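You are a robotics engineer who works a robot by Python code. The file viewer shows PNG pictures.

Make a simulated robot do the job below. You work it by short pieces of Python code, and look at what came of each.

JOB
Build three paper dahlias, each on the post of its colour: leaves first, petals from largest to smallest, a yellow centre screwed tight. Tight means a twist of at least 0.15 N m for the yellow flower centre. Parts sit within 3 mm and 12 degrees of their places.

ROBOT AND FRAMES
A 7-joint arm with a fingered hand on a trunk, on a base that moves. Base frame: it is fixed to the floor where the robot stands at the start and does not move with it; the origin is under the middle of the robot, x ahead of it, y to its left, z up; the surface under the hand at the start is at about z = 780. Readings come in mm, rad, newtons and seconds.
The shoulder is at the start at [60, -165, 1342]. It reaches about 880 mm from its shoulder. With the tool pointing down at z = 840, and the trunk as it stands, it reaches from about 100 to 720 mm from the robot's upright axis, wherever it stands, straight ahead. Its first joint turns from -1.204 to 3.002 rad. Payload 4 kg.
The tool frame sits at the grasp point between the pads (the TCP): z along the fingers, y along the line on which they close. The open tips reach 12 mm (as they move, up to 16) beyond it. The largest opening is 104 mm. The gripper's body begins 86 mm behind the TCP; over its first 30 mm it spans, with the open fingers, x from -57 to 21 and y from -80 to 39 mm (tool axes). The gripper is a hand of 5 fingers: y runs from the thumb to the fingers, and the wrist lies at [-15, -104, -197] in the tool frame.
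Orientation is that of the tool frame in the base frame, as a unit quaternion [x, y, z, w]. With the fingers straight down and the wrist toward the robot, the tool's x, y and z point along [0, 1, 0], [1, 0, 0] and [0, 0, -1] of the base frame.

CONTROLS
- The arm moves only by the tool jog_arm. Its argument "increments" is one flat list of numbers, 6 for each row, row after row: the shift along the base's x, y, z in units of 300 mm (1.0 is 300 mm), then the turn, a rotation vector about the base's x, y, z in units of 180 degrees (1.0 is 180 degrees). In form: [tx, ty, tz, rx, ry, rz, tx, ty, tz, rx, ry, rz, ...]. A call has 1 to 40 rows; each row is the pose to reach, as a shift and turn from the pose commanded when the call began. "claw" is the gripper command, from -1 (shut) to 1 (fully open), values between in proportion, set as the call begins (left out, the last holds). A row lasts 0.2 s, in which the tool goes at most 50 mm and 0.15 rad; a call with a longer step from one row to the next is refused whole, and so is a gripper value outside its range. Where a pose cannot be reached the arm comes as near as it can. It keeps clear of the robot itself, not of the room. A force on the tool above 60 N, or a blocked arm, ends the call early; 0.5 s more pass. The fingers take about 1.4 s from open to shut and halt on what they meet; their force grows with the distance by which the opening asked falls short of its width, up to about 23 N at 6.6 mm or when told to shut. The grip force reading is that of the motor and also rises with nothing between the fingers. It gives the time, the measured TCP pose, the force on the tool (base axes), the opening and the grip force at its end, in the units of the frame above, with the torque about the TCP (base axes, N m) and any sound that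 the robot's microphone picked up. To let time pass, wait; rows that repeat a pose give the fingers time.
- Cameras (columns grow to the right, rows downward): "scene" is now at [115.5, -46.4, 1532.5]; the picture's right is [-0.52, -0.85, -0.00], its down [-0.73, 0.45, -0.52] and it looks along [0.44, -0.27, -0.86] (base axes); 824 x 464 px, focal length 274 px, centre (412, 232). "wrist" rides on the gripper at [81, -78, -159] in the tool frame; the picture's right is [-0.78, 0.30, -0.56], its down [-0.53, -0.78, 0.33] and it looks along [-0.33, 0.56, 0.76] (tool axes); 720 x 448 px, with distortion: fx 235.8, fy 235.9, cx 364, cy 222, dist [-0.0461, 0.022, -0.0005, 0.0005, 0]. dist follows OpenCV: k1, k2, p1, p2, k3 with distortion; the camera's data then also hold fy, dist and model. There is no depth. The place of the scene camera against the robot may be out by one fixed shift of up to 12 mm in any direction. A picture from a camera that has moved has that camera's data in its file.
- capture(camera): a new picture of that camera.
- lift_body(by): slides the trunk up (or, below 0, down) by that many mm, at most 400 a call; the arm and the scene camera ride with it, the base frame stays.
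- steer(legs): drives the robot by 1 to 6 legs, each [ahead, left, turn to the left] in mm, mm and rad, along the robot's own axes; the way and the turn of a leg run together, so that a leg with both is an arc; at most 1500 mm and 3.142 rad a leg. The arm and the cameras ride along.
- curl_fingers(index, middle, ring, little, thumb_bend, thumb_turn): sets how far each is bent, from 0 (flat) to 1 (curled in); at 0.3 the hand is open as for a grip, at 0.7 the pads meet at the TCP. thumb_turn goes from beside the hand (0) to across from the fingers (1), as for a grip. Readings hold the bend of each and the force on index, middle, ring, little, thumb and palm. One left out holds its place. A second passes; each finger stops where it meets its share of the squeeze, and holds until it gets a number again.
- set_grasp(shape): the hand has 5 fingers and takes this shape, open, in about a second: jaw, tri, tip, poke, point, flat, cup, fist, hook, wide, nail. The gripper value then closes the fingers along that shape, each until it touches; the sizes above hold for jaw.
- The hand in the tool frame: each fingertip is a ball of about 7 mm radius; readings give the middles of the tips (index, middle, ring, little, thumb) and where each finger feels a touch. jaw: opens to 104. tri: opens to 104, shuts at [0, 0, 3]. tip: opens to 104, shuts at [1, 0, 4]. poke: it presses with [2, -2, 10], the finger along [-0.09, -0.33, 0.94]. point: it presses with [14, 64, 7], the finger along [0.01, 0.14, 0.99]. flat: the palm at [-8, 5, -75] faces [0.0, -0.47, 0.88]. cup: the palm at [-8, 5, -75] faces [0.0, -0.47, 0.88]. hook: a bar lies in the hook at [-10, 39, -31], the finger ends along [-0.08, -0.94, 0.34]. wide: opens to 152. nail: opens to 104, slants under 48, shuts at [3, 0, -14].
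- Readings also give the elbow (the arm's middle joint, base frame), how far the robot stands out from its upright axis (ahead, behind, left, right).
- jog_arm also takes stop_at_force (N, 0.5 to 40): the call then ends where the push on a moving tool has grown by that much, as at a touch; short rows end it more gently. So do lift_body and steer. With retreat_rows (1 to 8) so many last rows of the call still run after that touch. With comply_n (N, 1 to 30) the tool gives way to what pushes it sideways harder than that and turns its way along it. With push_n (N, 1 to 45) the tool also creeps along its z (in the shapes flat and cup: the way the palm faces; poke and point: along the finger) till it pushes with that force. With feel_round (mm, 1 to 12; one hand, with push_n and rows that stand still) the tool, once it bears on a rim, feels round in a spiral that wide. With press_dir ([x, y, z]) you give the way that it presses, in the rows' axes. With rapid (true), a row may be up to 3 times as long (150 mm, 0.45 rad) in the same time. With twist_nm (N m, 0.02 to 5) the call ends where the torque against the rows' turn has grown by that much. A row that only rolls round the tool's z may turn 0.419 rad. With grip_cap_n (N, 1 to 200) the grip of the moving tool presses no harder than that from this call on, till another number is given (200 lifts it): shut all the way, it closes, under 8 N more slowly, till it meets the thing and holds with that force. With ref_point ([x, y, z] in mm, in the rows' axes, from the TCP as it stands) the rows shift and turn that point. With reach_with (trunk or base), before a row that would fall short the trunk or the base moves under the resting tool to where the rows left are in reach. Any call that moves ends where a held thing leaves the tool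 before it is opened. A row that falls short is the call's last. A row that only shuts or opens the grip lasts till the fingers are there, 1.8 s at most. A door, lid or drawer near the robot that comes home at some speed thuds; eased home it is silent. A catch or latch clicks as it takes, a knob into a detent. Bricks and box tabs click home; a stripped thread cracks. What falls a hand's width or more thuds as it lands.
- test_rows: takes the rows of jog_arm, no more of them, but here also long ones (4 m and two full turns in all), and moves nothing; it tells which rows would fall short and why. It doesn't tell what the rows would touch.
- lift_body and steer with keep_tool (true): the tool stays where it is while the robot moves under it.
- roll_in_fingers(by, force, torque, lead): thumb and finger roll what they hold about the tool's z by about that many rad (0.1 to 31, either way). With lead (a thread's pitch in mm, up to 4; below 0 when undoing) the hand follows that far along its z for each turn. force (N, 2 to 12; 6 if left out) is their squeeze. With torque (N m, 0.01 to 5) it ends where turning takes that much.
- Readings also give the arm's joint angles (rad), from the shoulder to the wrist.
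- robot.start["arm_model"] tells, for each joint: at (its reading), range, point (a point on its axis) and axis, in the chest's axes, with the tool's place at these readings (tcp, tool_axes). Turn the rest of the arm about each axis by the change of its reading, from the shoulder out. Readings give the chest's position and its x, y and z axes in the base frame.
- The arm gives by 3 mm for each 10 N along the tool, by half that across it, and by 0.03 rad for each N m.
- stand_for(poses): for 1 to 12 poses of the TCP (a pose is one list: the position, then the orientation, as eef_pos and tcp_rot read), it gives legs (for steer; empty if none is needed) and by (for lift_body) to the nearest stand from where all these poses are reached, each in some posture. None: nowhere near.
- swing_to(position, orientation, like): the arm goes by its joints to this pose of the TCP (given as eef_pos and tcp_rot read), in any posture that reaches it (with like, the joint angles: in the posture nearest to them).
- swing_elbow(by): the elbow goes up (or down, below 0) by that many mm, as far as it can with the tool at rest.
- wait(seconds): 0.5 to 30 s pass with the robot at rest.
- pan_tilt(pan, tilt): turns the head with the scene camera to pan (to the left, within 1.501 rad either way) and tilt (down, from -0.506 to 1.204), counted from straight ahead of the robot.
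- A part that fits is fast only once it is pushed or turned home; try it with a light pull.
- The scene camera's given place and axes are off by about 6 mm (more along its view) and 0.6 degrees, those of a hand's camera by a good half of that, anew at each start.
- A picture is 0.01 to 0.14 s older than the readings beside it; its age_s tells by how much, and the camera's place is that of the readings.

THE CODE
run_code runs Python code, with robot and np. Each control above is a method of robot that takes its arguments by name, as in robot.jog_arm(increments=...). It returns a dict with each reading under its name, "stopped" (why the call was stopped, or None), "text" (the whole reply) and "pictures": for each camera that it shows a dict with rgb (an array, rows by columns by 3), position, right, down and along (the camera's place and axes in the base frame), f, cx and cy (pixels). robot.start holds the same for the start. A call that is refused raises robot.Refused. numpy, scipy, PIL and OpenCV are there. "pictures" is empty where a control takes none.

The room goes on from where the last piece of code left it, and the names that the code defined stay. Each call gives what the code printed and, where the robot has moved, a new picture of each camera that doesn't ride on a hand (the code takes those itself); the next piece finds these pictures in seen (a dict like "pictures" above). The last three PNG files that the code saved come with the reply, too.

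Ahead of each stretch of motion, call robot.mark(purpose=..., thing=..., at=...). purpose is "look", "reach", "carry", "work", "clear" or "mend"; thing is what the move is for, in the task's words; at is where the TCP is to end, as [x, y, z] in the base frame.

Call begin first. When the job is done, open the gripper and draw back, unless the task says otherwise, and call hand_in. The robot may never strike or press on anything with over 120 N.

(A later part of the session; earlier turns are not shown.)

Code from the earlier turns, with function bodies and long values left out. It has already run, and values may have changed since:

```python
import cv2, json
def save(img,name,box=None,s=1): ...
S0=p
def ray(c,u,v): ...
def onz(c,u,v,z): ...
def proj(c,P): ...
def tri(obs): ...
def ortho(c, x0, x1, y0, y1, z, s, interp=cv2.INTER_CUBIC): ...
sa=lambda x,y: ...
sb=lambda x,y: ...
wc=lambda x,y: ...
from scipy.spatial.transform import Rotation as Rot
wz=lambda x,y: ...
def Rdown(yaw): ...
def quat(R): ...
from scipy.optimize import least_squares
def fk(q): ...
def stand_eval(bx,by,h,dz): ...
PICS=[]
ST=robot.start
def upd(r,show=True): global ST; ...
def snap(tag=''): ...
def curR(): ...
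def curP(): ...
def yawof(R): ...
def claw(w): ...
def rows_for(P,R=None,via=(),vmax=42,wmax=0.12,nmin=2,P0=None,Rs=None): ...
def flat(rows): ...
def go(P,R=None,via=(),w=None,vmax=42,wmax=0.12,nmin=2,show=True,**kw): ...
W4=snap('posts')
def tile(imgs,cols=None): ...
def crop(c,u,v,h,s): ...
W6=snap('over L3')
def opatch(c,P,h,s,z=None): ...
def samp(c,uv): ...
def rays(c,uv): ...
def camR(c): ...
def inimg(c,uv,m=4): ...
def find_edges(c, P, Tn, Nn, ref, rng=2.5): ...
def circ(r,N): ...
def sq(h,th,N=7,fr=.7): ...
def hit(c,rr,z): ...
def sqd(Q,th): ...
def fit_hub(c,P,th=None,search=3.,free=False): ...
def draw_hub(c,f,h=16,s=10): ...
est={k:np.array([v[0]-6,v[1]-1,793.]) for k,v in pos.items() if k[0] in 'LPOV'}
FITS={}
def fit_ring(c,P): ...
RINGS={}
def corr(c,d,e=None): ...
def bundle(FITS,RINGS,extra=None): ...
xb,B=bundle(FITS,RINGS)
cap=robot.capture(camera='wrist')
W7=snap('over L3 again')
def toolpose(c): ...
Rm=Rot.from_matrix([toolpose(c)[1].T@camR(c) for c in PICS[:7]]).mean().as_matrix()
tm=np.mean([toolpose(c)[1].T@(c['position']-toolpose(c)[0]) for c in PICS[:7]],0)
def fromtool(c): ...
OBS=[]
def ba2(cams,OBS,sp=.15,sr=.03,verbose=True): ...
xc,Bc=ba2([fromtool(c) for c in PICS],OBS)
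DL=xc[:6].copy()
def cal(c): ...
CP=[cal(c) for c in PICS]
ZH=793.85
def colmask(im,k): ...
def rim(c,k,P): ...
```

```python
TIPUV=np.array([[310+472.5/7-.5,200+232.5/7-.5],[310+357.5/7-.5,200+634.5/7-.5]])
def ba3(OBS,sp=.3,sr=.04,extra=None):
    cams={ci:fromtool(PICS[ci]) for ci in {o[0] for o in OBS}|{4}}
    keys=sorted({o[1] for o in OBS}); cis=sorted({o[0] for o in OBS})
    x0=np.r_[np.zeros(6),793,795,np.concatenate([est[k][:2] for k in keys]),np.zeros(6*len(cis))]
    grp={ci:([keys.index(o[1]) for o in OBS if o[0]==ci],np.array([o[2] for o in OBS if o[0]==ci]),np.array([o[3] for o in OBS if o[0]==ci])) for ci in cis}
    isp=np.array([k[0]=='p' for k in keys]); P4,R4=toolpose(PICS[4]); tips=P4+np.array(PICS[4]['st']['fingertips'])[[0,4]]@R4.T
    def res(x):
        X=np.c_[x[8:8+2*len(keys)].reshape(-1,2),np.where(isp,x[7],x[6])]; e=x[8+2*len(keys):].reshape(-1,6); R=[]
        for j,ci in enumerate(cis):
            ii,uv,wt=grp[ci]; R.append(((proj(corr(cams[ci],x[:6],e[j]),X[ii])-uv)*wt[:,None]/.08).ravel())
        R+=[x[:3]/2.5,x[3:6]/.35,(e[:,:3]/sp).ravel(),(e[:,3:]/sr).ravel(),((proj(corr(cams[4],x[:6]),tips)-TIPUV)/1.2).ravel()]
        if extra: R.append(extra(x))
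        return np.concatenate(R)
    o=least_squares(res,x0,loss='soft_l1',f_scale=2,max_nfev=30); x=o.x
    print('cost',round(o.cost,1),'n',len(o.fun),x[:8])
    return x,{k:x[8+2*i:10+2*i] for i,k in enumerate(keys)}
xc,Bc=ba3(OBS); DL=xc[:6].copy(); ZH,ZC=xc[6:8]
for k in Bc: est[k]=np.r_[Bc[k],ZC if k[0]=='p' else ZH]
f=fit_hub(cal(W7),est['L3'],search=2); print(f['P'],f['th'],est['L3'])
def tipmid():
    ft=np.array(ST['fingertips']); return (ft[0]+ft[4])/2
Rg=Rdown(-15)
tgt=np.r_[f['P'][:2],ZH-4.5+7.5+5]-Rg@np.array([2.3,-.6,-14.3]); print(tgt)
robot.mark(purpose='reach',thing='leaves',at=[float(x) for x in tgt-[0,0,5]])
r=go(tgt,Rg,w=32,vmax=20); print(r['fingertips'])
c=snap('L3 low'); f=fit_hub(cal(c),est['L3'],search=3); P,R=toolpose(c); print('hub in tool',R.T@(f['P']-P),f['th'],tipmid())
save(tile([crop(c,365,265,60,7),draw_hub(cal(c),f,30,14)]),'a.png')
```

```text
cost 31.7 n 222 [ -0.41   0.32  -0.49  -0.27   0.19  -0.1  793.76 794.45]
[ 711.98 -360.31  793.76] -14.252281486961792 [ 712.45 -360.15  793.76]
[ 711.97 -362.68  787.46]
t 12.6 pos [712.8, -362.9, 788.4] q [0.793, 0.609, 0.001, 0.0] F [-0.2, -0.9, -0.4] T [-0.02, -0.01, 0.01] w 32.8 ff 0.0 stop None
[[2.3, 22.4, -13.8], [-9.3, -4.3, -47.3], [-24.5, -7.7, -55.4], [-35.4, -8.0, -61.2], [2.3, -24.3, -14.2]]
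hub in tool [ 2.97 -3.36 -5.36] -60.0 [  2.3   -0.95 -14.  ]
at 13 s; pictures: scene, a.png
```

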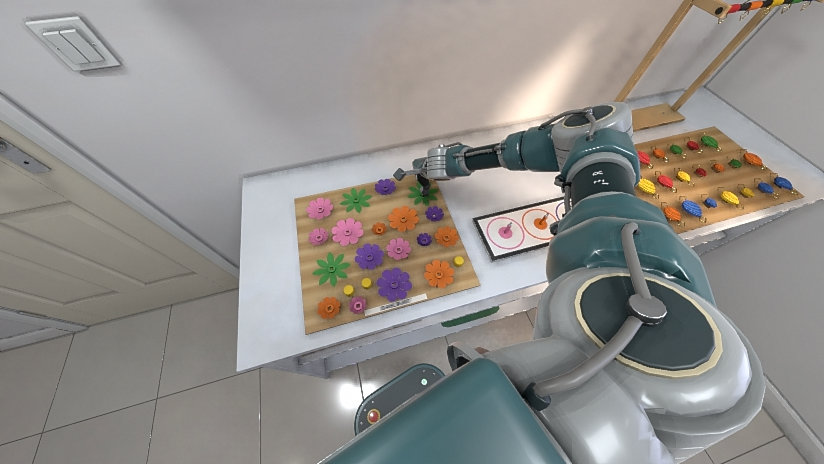

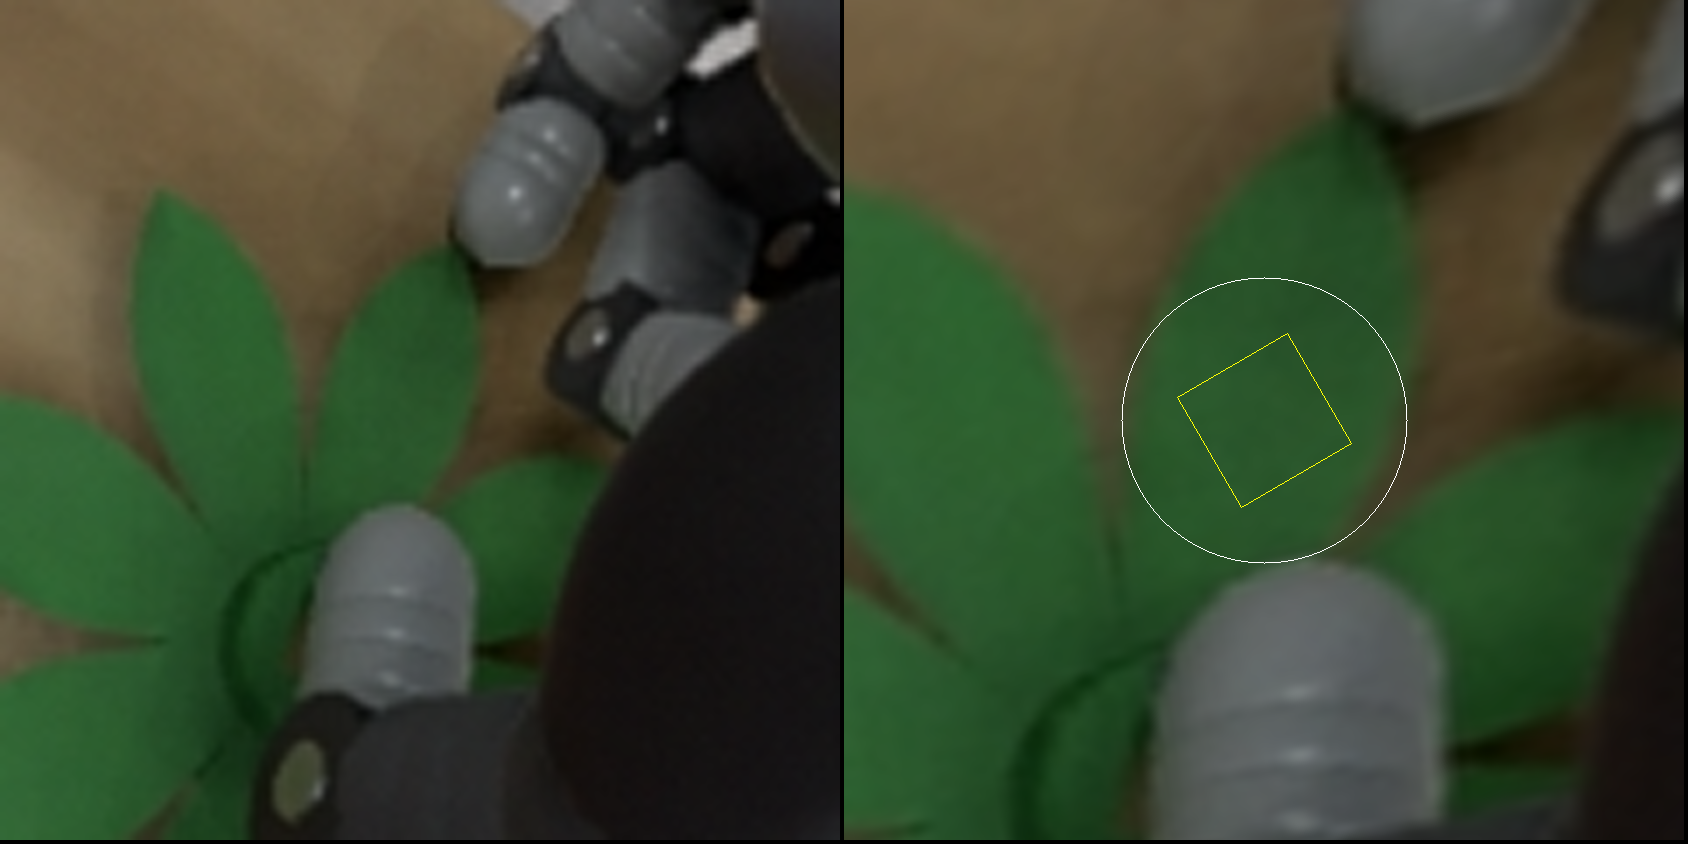

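```python
print(r['text'])
c2=snap('L3 low again')
print(c['age_s'],c2['age_s'],c2['position'])
im=cv2.resize(c2['rgb'],None,fx=2,fy=2,interpolation=cv2.INTER_CUBIC); cc=cal(c2)
for k in ('L3','V3','V4','O1','L2'):
    uv=proj(cc,est[k])[0]; cv2.drawMarker(im,(int(uv[0]*2),int(uv[1]*2)),(255,0,0),0,14,1)
save(im,'a.png')
save(tile([crop(seen['scene'],415,190,45,9),crop(S0,400,176,45,9)]),'b.png')
```

```text
clock: 12.6
eef_pos: [712.8, -362.9, 788.4]
tcp_rot: [0.793, 0.609, 0.001, 0.0]
contact_force: [-0.2, -0.9, -0.4]
torque: [-0.02, -0.01, 0.01]
width: 32.8
finger_force: 0.0
shape: nail
bend: [0.7, 0.93, 0.95, 0.96, 0.5, 1.0]
finger forces: [0.1, 0.1, 0.0, 0.0, 0.1, 0.0]
fingertips: [[2.3, 22.4, -13.8], [-9.3, -4.3, -47.3], [-24.5, -7.7, -55.4], [-35.4, -8.0, -61.2], [2.3, -24.3, -14.2]]
joint angles: [1.175, 0.972, -1.876, 1.339, 0.621, -0.543, 1.361]
elbow: [371.4, -432.8, 1187.8]
joints allow a turn about the tool's z of: [1.92, -0.524]
trunk travel left (down, up): [-767.0, 143.0]
robot x, y, heading: [119.7, -1.2, 0.0]
stands out: [657.0, 240.0, 240.0, 509.0]
chest position: [122.9, -4.1, 1273.8]
chest axes: [[1.0, -0.0001, -0.0025], [0.0001, 1.0, 0.0036], [0.0025, -0.0036, 1.0]]
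head pan, tilt: [-0.548, 1.026]
0.025 0.025 [ 656.6 -264.6  947.7]
at 13 s; pictures: a.png, b.png
```

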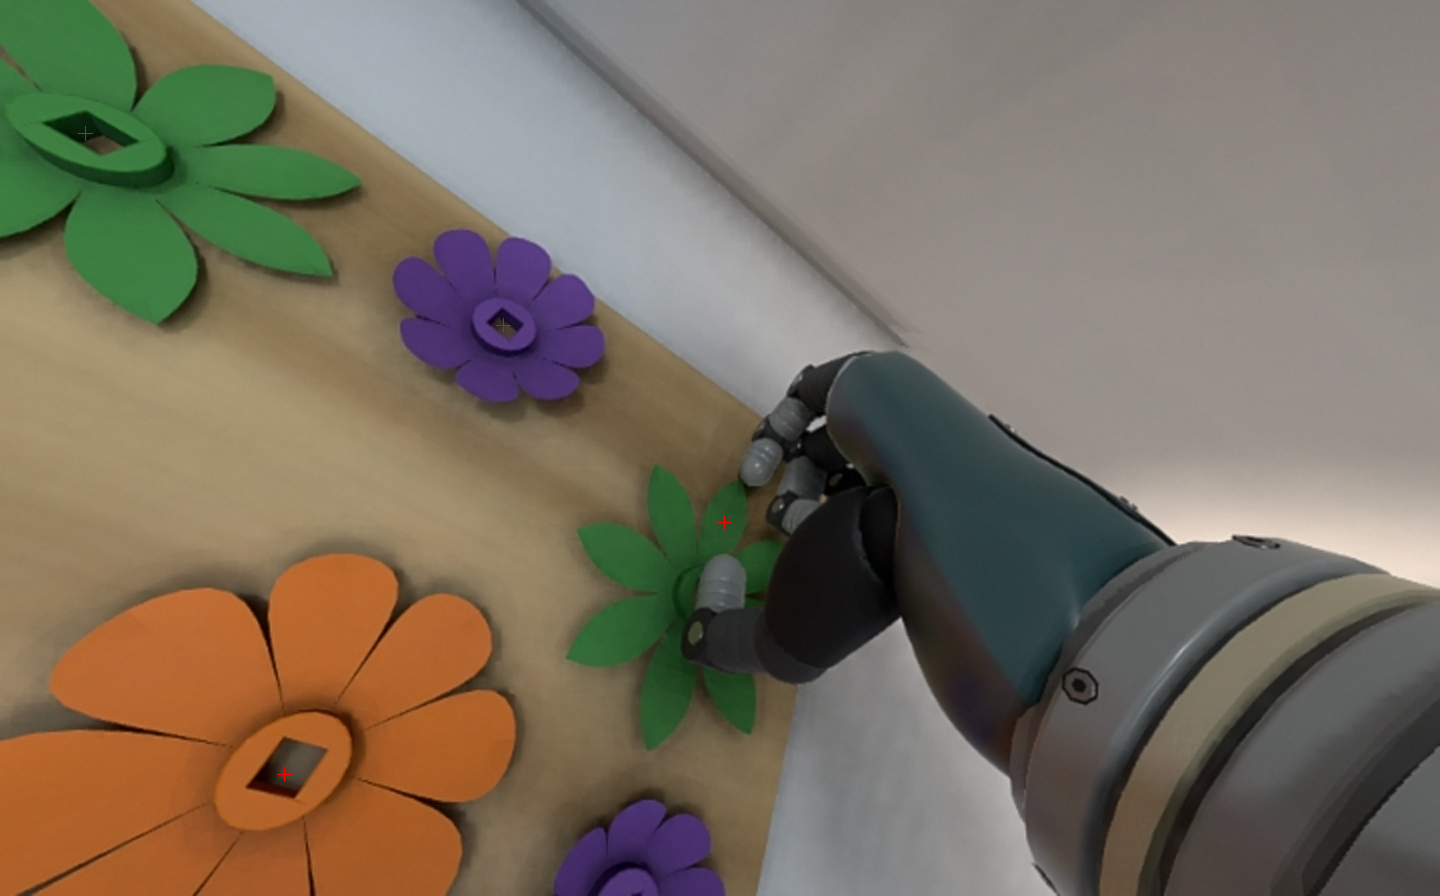

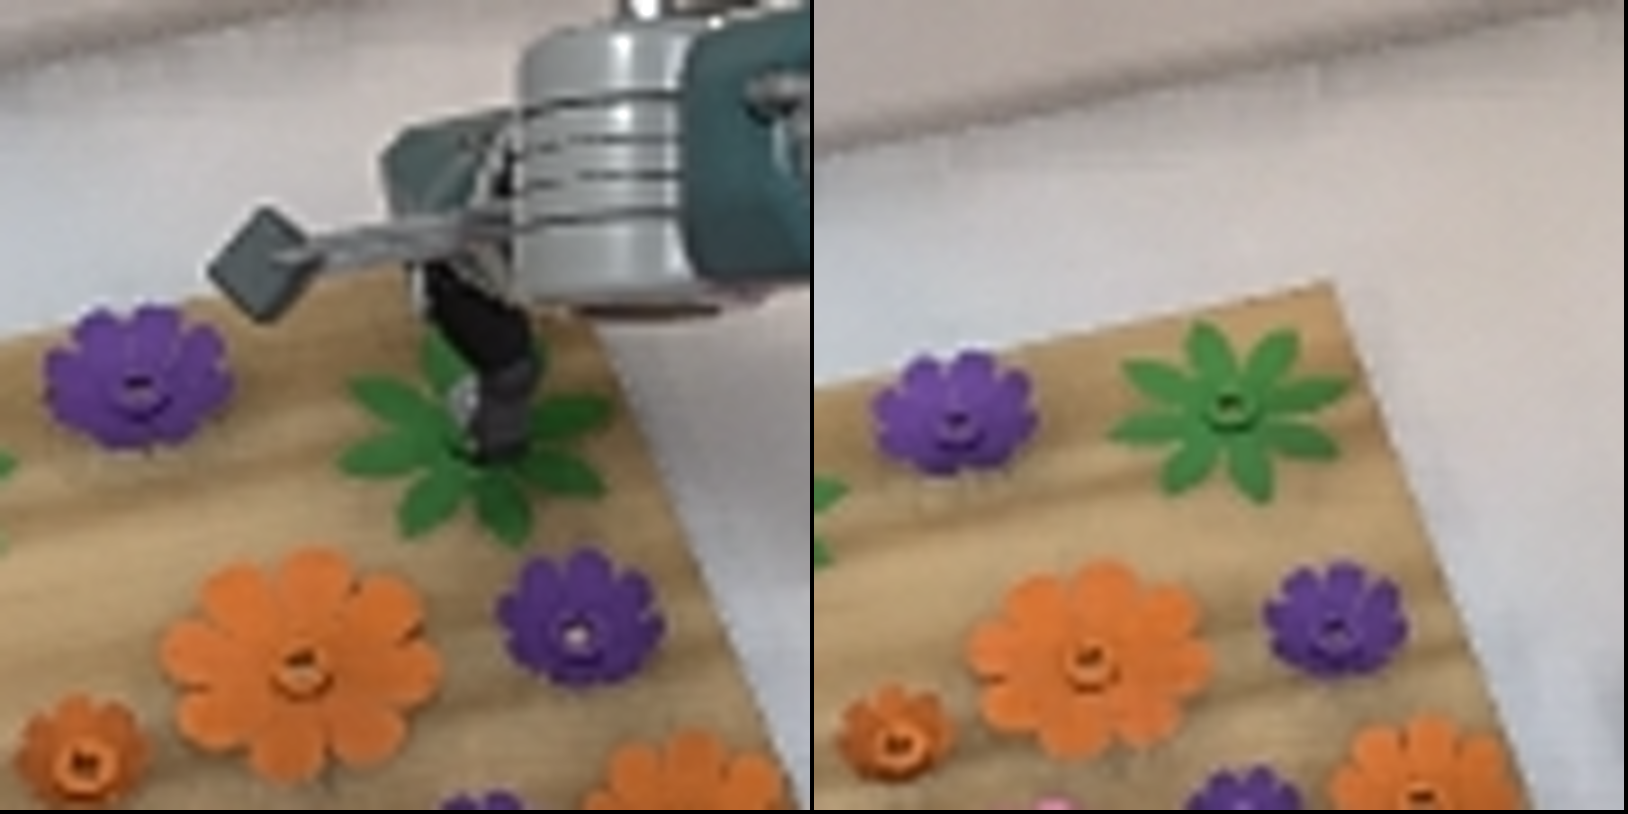

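```python
cc=cal(c2); P,R=toolpose(c2)
tips2=[(657,464),(577,528),(566,657),(649,749),(753,735)]
for z in (791,):
    Q=np.array([onz(cc,*wc(*t),z) for t in tips2]); print(Q, (Q-P)@R)
def res(x):
    a=np.radians(x[3]+45*np.arange(1,6)); L=np.c_[50.3*np.cos(a),50.3*np.sin(a),0*a]
    L=Rot.from_rotvec(np.radians([x[4],x[5],0])).apply(L)+x[:3]
    return (proj(cc,L)-np.array([wc(*t) for t in tips2])).ravel()
o=least_squares(res,[683,-352,791,-15,0,0]); print(o.x,o.fun, R.T@(o.x[:3]-P))
for k in ('V3','O1','L2'):
    f=fit_hub(cc,est[k],search=4,free=True); print(k,f['P'],est[k],f['hr'])
g=np.clip((c2['rgb']/255.)**.6*300,0,255).astype(np.uint8)
cg=dict(c2);cg['rgb']=g
save(tile([crop(cg,376,237,20,22),crop(cg,356,295,30,14)]),'a.png')
```

```text
[[ 728.83 -328.55  791.  ]
 [ 697.34 -304.02  791.  ]
 [ 658.08 -309.48  791.  ]
 [ 634.37 -341.44  791.  ]
 [ 639.02 -381.92  791.  ]] [[ 37.32   6.63  -2.53]
 [ 52.9  -30.12  -2.55]
 [ 37.5  -66.64  -2.62]
 [  0.5  -81.31  -2.7 ]
 [-37.41 -66.37  -2.74]]
[ 683.43 -351.92  796.3   -14.92   -2.47    0.03] [-0.09 -0.11  0.2   0.25  0.   -0.31 -0.18  0.42  0.07 -0.27] [  3.05 -31.2   -7.93]
V3 [ 760.25 -262.28  793.76] [ 759.16 -262.14  793.76] 10.200557827888936
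O1 [ 630.64 -253.76  793.76] [ 629.19 -253.66  793.76] 10.334447064458104
L2 [ 765.24 -163.7   793.76] [ 764.14 -163.18  793.76] 10.189721154108152
at 13 s; pictures: a.png
```

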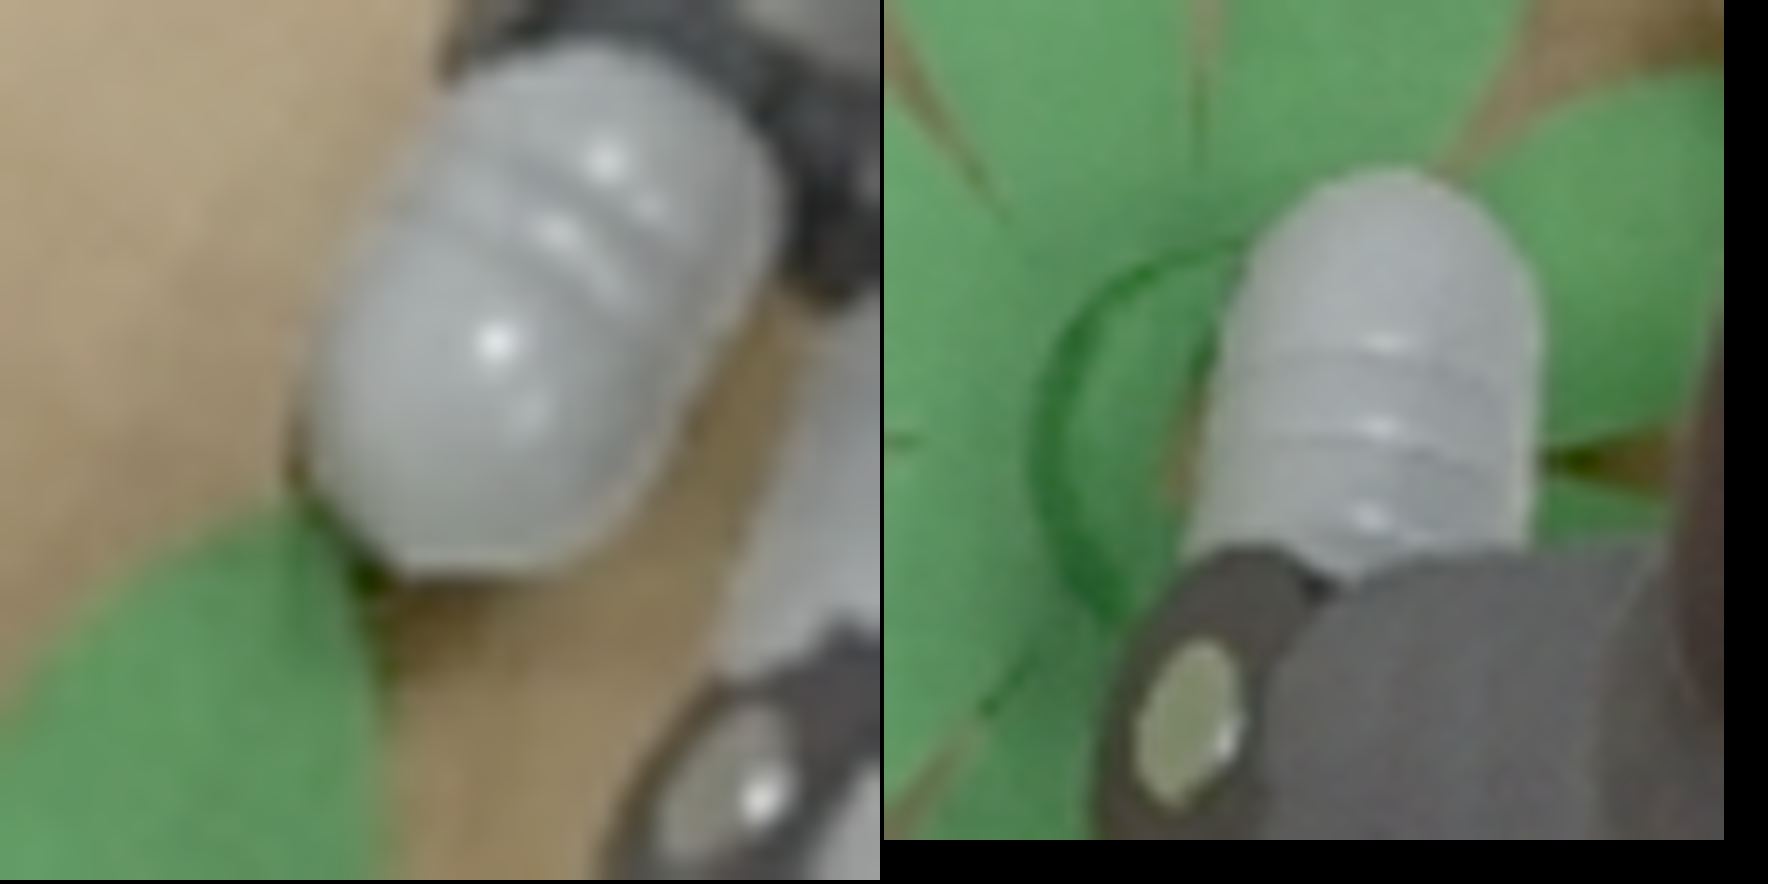

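```python
hub=np.array([683.0,-351.5,ZH])
tgt=np.r_[hub[:2],ZH+7.5+6]-Rg@np.array([2.3,-.9,-14.0]); print(tgt)
robot.mark(purpose='mend',thing='leaves',at=[float(x) for x in tgt])
r=go(tgt,Rg,via=[curP()+[0,0,7]],vmax=10); print(r['fingertips'])
c=snap('L3 b'); f=fit_hub(cal(c),hub,search=4); P,R=toolpose(c); print('hub in tool',R.T@(f['P']-P),f['P'],f['th'],f['rms'],tipmid())
save(tile([crop(c,365,265,60,7),draw_hub(cal(c),f,30,14)]),'a.png')
```

```text
[ 683.27 -353.95  793.26]
t 14.3 pos [683.8, -354.1, 792.5] q [0.793, 0.609, 0.001, 0.0] F [0.4, 0.0, -0.4] T [0.01, 0.02, 0.04] w 32.8 ff 0.0 stop None
[[2.3, 22.4, -13.8], [-9.3, -4.3, -47.3], [-24.5, -7.7, -55.4], [-35.4, -8.0, -61.2], [2.3, -24.3, -14.2]]
hub in tool [ 1.11 -0.04 -1.25] [ 684.04 -353.02  793.76] -14.175816621563724 0.15758051533248738 [  2.3   -0.95 -14.  ]
at 14 s; pictures: scene, a.png
```

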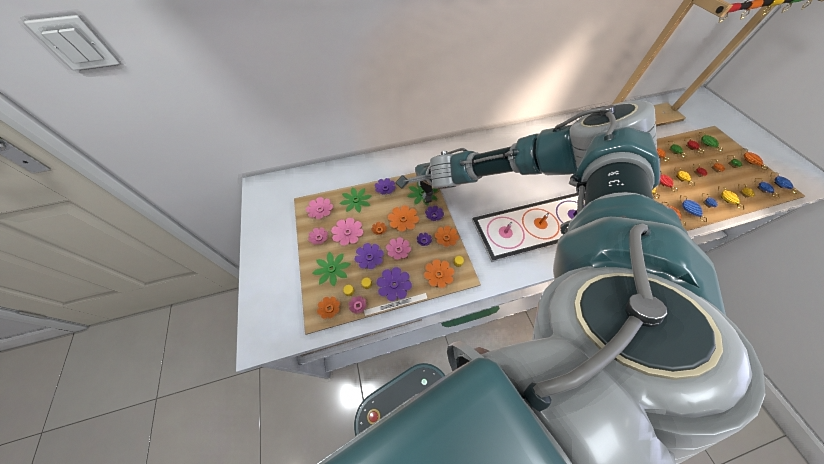

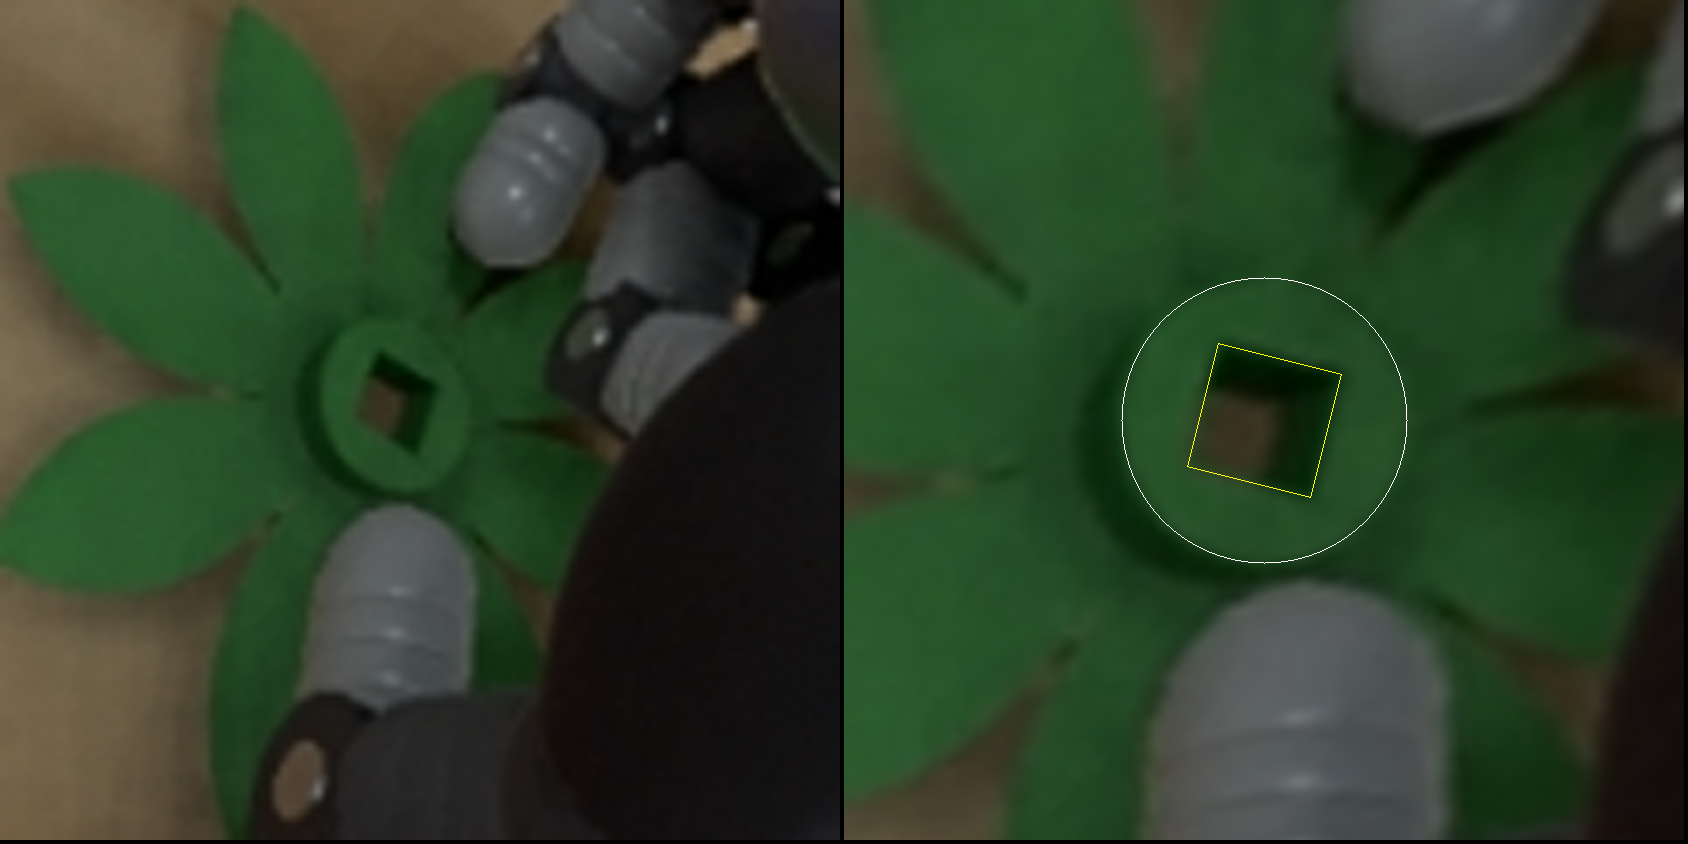

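```python
robot.mark(purpose='reach',thing='leaves',at=[684.2,-355,782.5])
h0=f['P'].copy()
xy=(np.r_[h0[:2],0]-Rg@np.array([2.3,-.9,0]))[:2]
for z in (787.5,781.0):
    r=go([*xy,z],Rg,vmax=1.6,stop_at_force=1.5); print(r['finger forces'],r['fingertips'][0],r['fingertips'][4])
    c=snap('L3 down'); f=fit_hub(cal(c),h0,search=4); P,R=toolpose(c); print('hub in tool',R.T@(f['P']-P),f['P'],f['th'],f['rms'],f['score'])
    if r['stopped'] or np.linalg.norm(f['P']-h0)>1.2: break
print(r['text'])
save(tile([crop(c,365,265,60,7),draw_hub(cal(c),f,30,14)]),'a.png')
```

```text
t 15.5 pos [683.2, -356.2, 788.2] q [0.795, 0.606, -0.001, -0.001] F [0.0, -0.5, -0.1] T [0.03, 0.0, 0.02] w 32.8 ff 0.1 stop None
[0.0, 0.0, 0.0, 0.0, 0.0, 0.1] [2.3, 22.4, -13.8] [2.3, -24.3, -14.2]
hub in tool [ 1.81 -0.48 -5.56] [ 683.24 -354.33  793.76] -15.452123535335 0.20718761595573756 62.45571
clock: 15.5
eef_pos: [683.2, -356.2, 788.2]
tcp_rot: [0.795, 0.606, -0.001, -0.001]
contact_force: [0.0, -0.5, -0.1]
torque: [0.03, 0.0, 0.02]
width: 32.8
finger_force: 0.1
shape: nail
bend: [0.7, 0.93, 0.95, 0.96, 0.5, 1.0]
finger forces: [0.0, 0.0, 0.0, 0.0, 0.0, 0.1]
fingertips: [[2.3, 22.4, -13.8], [-9.3, -4.3, -47.3], [-24.5, -7.7, -55.4], [-35.4, -8.0, -61.2], [2.3, -24.3, -14.2]]
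joint angles: [1.168, 1.033, -1.887, 1.466, 0.522, -0.599, 1.461]
elbow: [351.3, -446.6, 1189.4]
joints allow a turn about the tool's z of: [2.269, -0.524]
trunk travel left (down, up): [-767.0, 143.0]
robot x, y, heading: [119.7, -1.2, 0.0]
stands out: [628.0, 240.0, 240.0, 521.0]
chest position: [123.0, -5.0, 1271.0]
chest axes: [[1.0, -0.0001, -0.0023], [0.0001, 1.0, 0.0036], [0.0023, -0.0036, 1.0]]
head pan, tilt: [-0.548, 1.026]
at 16 s; pictures: scene, a.png
```

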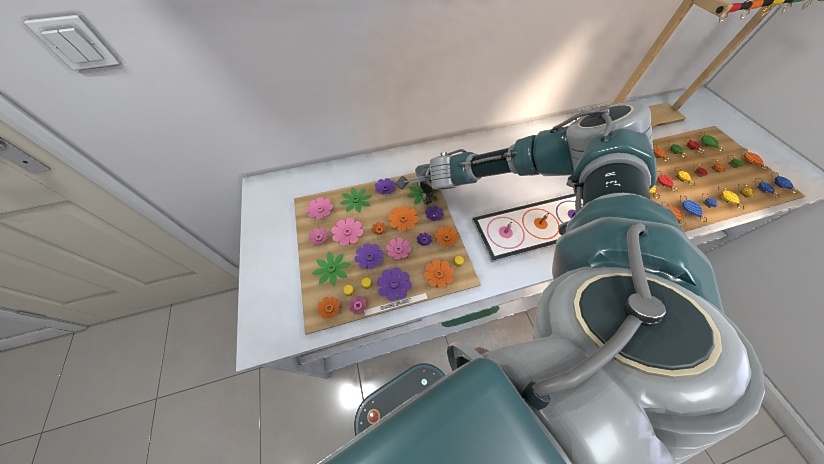

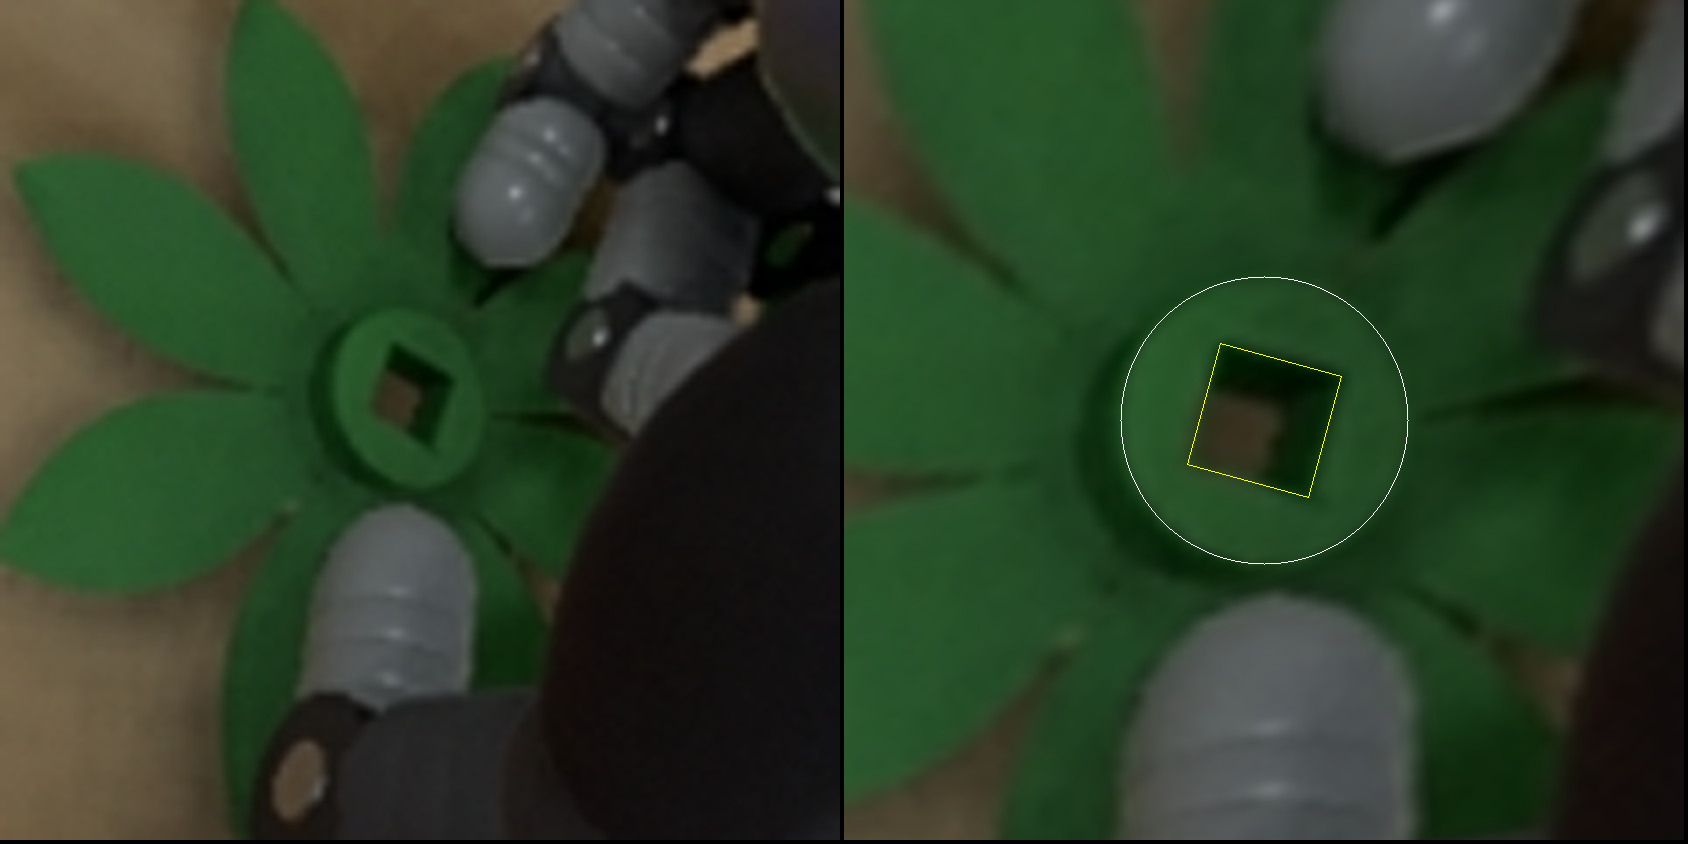

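```python
for c_ in PICS[-4:]:
    P,R=toolpose(c_)
    print(c_['tag'],c_['age_s'],'cam in tool',R.T@(c_['position']-P), c_['st']['chest position'])
    for nm,cc in (('tool',cal(c_)),('given',corr(c_,DL))):
        print('  ',nm,[ (k,fit_hub(cc,est[k] if k!='L3' else h0+([3,0,0] if nm=='given' else 0),search=5)['P'][:2]) for k in ('V3','O1','L2','L3')])
```

```text
L3 low 0.025 cam in tool [  80.72  -79.47 -159.27] [122.9, -4.1, 1273.8]
   tool [('V3', array([ 760.25, -262.28])), ('O1', array([ 630.64, -253.76])), ('L2', array([ 765.24, -163.7 ])), ('L3', array([ 685.72, -358.06]))]
   given [('V3', array([ 760.61, -262.5 ])), ('O1', array([ 630.43, -254.05])), ('L2', array([ 765.73, -163.32])), ('L3', array([ 685.85, -358.15]))]
L3 low again 0.025 cam in tool [  80.72  -79.47 -159.27] [122.9, -4.1, 1273.8]
   tool [('V3', array([ 760.25, -262.27])), ('O1', array([ 630.64, -253.76])), ('L2', array([ 765.24, -163.7 ])), ('L3', array([ 685.57, -358.15]))]
   given [('V3', array([ 760.61, -262.5 ])), ('O1', array([ 630.43, -254.05])), ('L2', array([ 765.73, -163.32])), ('L3', array([ 685.76, -358.12]))]
L3 b 0.019 cam in tool [  80.81  -78.76 -160.67] [122.9, -5.0, 1271.0]
   tool [('V3', array([ 759.66, -261.7 ])), ('O1', array([ 630.79, -253.39])), ('L2', array([ 764.45, -163.6 ])), ('L3', array([ 684.04, -353.02]))]
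   given [('V3', array([ 761.87, -262.54])), ('O1', array([ 631.33, -253.76])), ('L2', array([ 767.2 , -163.04])), ('L3', array([ 684.86, -354.62]))]
L3 down 0.048 cam in tool [  81.6   -77.64 -157.51] [123.0, -5.0, 1271.0]
   tool [('V3', array([ 759.8 , -262.61])), ('O1', array([ 629.85, -253.88])), ('L2', array([ 765.03, -163.59])), ('L3', array([ 683.24, -354.33]))]
   given [('V3', array([ 760.36, -262.71])), ('O1', array([ 631.43, -254.25])), ('L2', array([ 765.35, -164.5 ])), ('L3', array([ 684.56, -353.84]))]
at 16 s; pictures: none, as the robot has not moved
```

```python
def step(d,n=1,show=True,rv=(0,0,0),**kw):
    s=np.arange(1,n+1)[:,None]/n
    return upd(robot.jog_arm(increments=flat(np.hstack([s*np.array(d)/300,s*np.array(rv)/180])),**kw),show)
r=step([0,0,-8],6,stop_at_force=1.5); print(r['text'])
c=snap('L3 touch'); f=fit_hub(cal(c),h0,search=4); P,R=toolpose(c); print('hub in tool',R.T@(f['P']-P),f['P'],f['th'],f['rms'],f['score'])
save(tile([crop(c,365,265,60,7),draw_hub(cal(c),f,30,14)]),'a.png')
```

```text
t 17.4 pos [684.5, -355.2, 781.9] q [0.795, 0.606, -0.001, -0.001] F [0.1, 0.1, -0.5] T [0.01, -0.01, 0.02] w 33.2 ff 0.0 stop stopped in row 6: the force on the tool changed by as much as was asked; the commanded pose now lies on the row's line, as far along as the tool got
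clock: 17.4
eef_pos: [684.5, -355.2, 781.9]
tcp_rot: [0.795, 0.606, -0.001, -0.001]
contact_force: [0.1, 0.1, -0.5]
torque: [0.01, -0.01, 0.02]
width: 33.2
finger_force: 0.0
shape: nail
bend: [0.7, 0.93, 0.95, 0.96, 0.5, 1.0]
finger forces: [0.3, 0.0, 0.1, 0.0, 0.1, 0.0]
fingertips: [[2.3, 22.4, -13.8], [-9.3, -4.3, -47.3], [-24.5, -7.7, -55.4], [-35.4, -8.0, -61.2], [2.3, -24.3, -14.2]]
joint angles: [1.15, 1.023, -1.88, 1.45, 0.508, -0.592, 1.471]
elbow: [354.6, -445.0, 1186.3]
joints allow a turn about the tool's z of: [2.269, -0.524]
trunk travel left (down, up): [-765.0, 145.0]
robot x, y, heading: [119.7, -1.2, 0.0]
stands out: [628.0, 240.0, 240.0, 519.0]
chest position: [123.0, -4.9, 1271.0]
chest axes: [[1.0, 0.0, -0.0023], [0.0, 1.0, 0.0035], [0.0023, -0.0035, 1.0]]
head pan, tilt: [-0.548, 1.026]
stopped in row 6: the force on the tool changed by as much as was asked; the commanded pose now lies on the row's line, as far along as the tool got
hub in tool [  1.75  -0.35 -11.86] [ 684.66 -353.43  793.76] -14.258300740128494 0.22287815177200468 67.562515
at 17 s; pictures: scene, a.png
```

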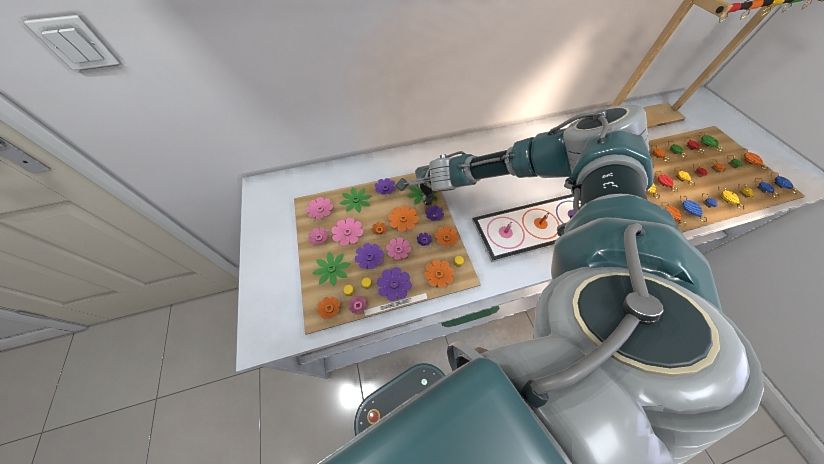

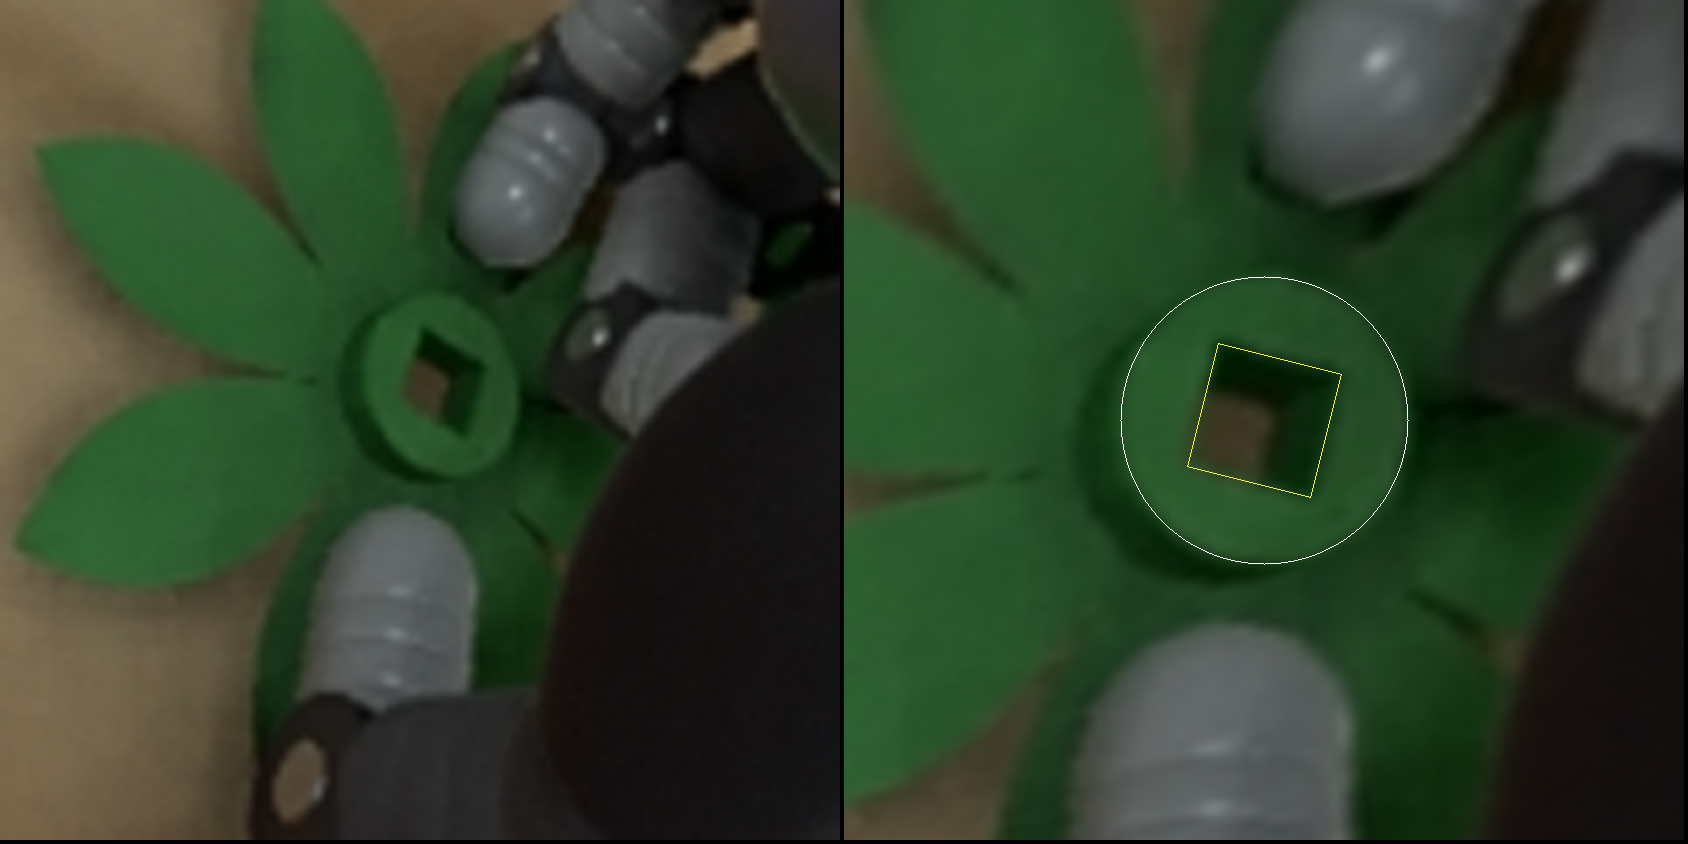

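```python
robot.mark(purpose='reach',thing='leaves',at=[684.2,-355,782])
r=step([0,0,0],1,claw=-1,grip_cap_n=6); print(r['text'])
c=snap('L3 shut'); f=fit_hub(cal(c),h0,search=4); P,R=toolpose(c); print('hub in tool',R.T@(f['P']-P),f['P'],f['th'],f['rms'],f['score'])
save(tile([crop(c,365,265,60,7),draw_hub(cal(c),f,30,14)]),'a.png')
```

```text
t 18.1 pos [684.5, -355.3, 781.8] q [0.795, 0.606, -0.001, -0.001] F [-0.2, -0.3, -0.3] T [0.0, 0.02, -0.01] w 23.9 ff 0.1 stop None
clock: 18.1
eef_pos: [684.5, -355.3, 781.8]
tcp_rot: [0.795, 0.606, -0.001, -0.001]
contact_force: [-0.2, -0.3, -0.3]
mean force: [-0.14, -0.01, 0.46]
torque: [0.0, 0.02, -0.01]
width: 23.9
finger_force: 0.1
shape: nail
bend: [0.72, 0.93, 0.95, 0.96, 0.5, 1.0]
finger forces: [0.0, 0.0, 0.1, 0.1, 0.0, 0.1]
fingertips: [[4.1, 16.9, -13.2], [-9.3, -4.3, -47.3], [-24.5, -7.7, -55.4], [-35.4, -8.0, -61.2], [2.6, -18.6, -15.1]]
joint angles: [1.15, 1.023, -1.88, 1.45, 0.51, -0.592, 1.471]
elbow: [354.6, -445.0, 1186.3]
joints allow a turn about the tool's z of: [2.269, -0.524]
trunk travel left (down, up): [-765.0, 145.0]
robot x, y, heading: [119.7, -1.2, 0.0]
stands out: [624.0, 240.0, 240.0, 519.0]
chest position: [123.1, -4.9, 1271.0]
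chest axes: [[1.0, -0.0001, -0.0023], [0.0001, 1.0, 0.0036], [0.0023, -0.0036, 1.0]]
head pan, tilt: [-0.548, 1.026]
hub in tool [  1.88  -0.34 -11.96] [ 684.7  -353.4   793.76] -14.150953887748663 0.29085407436693955 63.525536
at 18 s; pictures: scene, a.png
```

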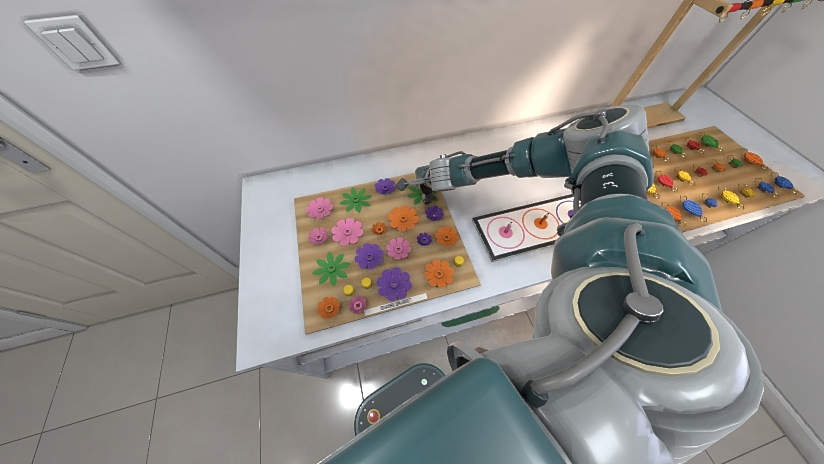

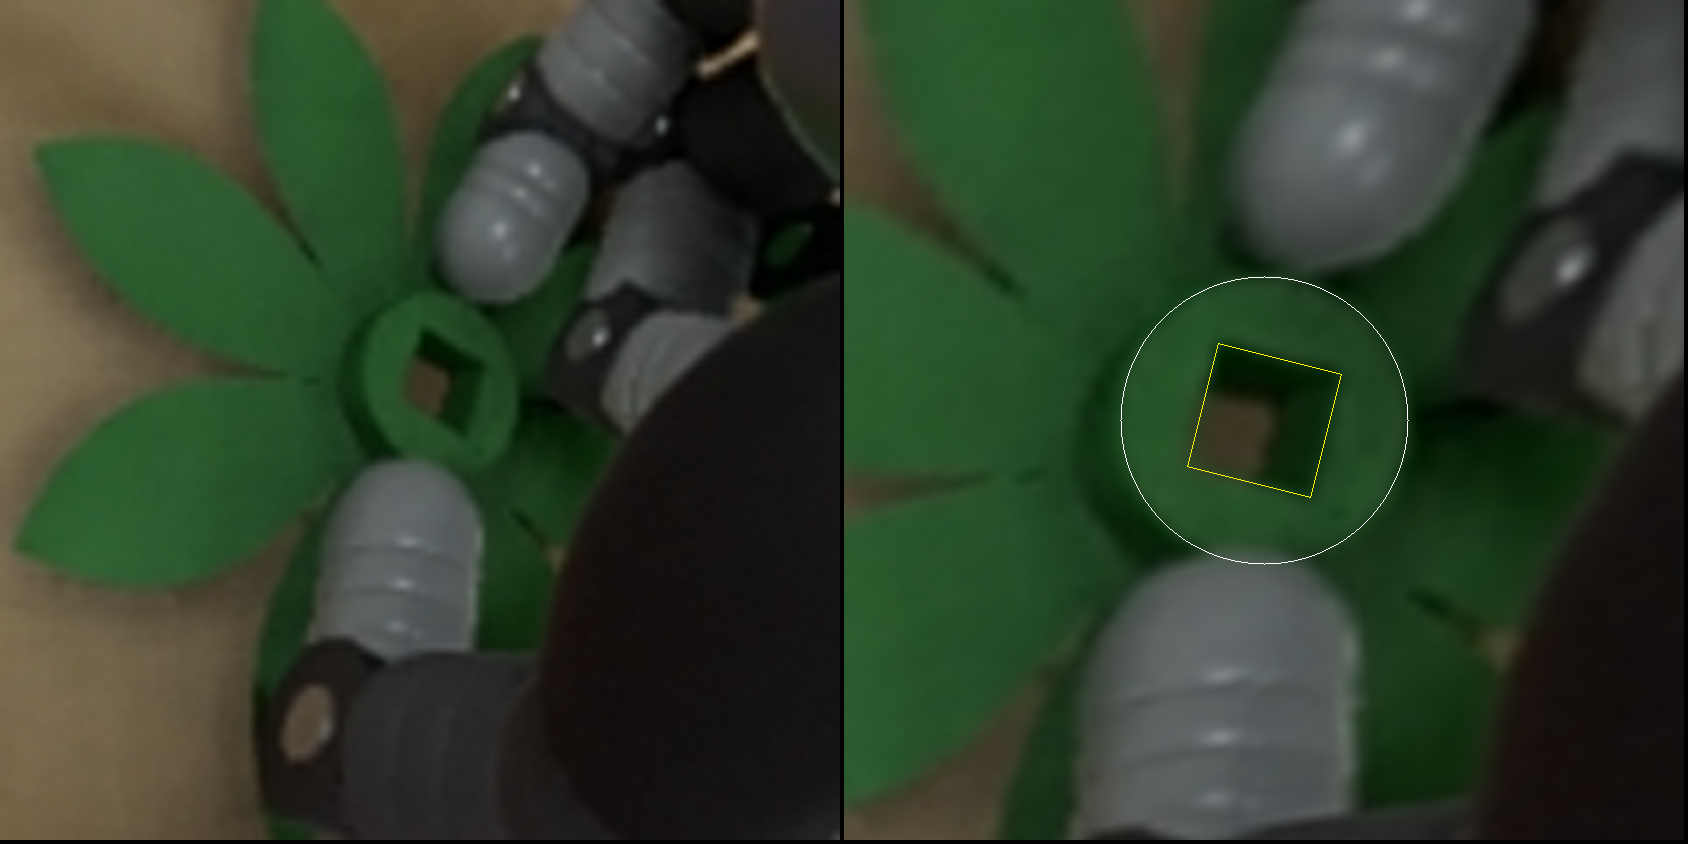

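```python
r=upd(robot.wait(seconds=0.5)); print(r['text'])
c=snap('L3 shut2'); f=fit_hub(cal(c),h0,search=4); P,R=toolpose(c); print('hub in tool',R.T@(f['P']-P),f['P'],f['th'],f['rms'],f['score'])
save(tile([crop(c,365,265,60,7),draw_hub(cal(c),f,30,14)]),'a.png')
```

```text
t 18.8 pos [684.6, -355.4, 782.1] q [0.795, 0.606, -0.001, -0.001] F [-1.3, 0.0, 0.5] T [0.04, 0.01, -0.01] w 16.4 ff 5.8 stop None
clock: 18.8
eef_pos: [684.6, -355.4, 782.1]
tcp_rot: [0.795, 0.606, -0.001, -0.001]
contact_force: [-1.3, 0.0, 0.5]
mean force: [-0.12, 0.52, 0.76]
torque: [0.04, 0.01, -0.01]
width: 16.4
finger_force: 5.8
shape: nail
bend: [0.73, 0.94, 0.96, 0.97, 0.5, 1.0]
finger forces: [4.0, 0.1, 0.1, 0.0, 4.4, 0.1]
fingertips: [[3.8, 15.2, -14.6], [-9.4, -3.7, -49.2], [-24.6, -7.0, -56.8], [-36.2, -7.6, -63.5], [1.6, -17.0, -14.7]]
touch: [[-0.2, 9.7, -8.4], -, -, -, [0.0, -11.1, -9.3]]
joint angles: [1.152, 1.023, -1.88, 1.45, 0.51, -0.592, 1.471]
elbow: [358.3, -450.1, 1188.8]
trunk travel left (down, up): [-765.0, 145.0]
robot x, y, heading: [119.7, -1.2, 0.0]
stands out: [622.0, 240.0, 240.0, 519.0]
chest position: [123.0, -4.9, 1271.0]
chest axes: [[1.0, -0.0001, -0.0023], [0.0001, 1.0, 0.0035], [0.0023, -0.0035, 1.0]]
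head pan, tilt: [-0.548, 1.026]
hub in tool [  1.86  -2.01 -11.65] [ 683.18 -353.07  793.76] -11.558893967945126 0.29683860037383336 43.07124
at 19 s; pictures: scene, a.png
```

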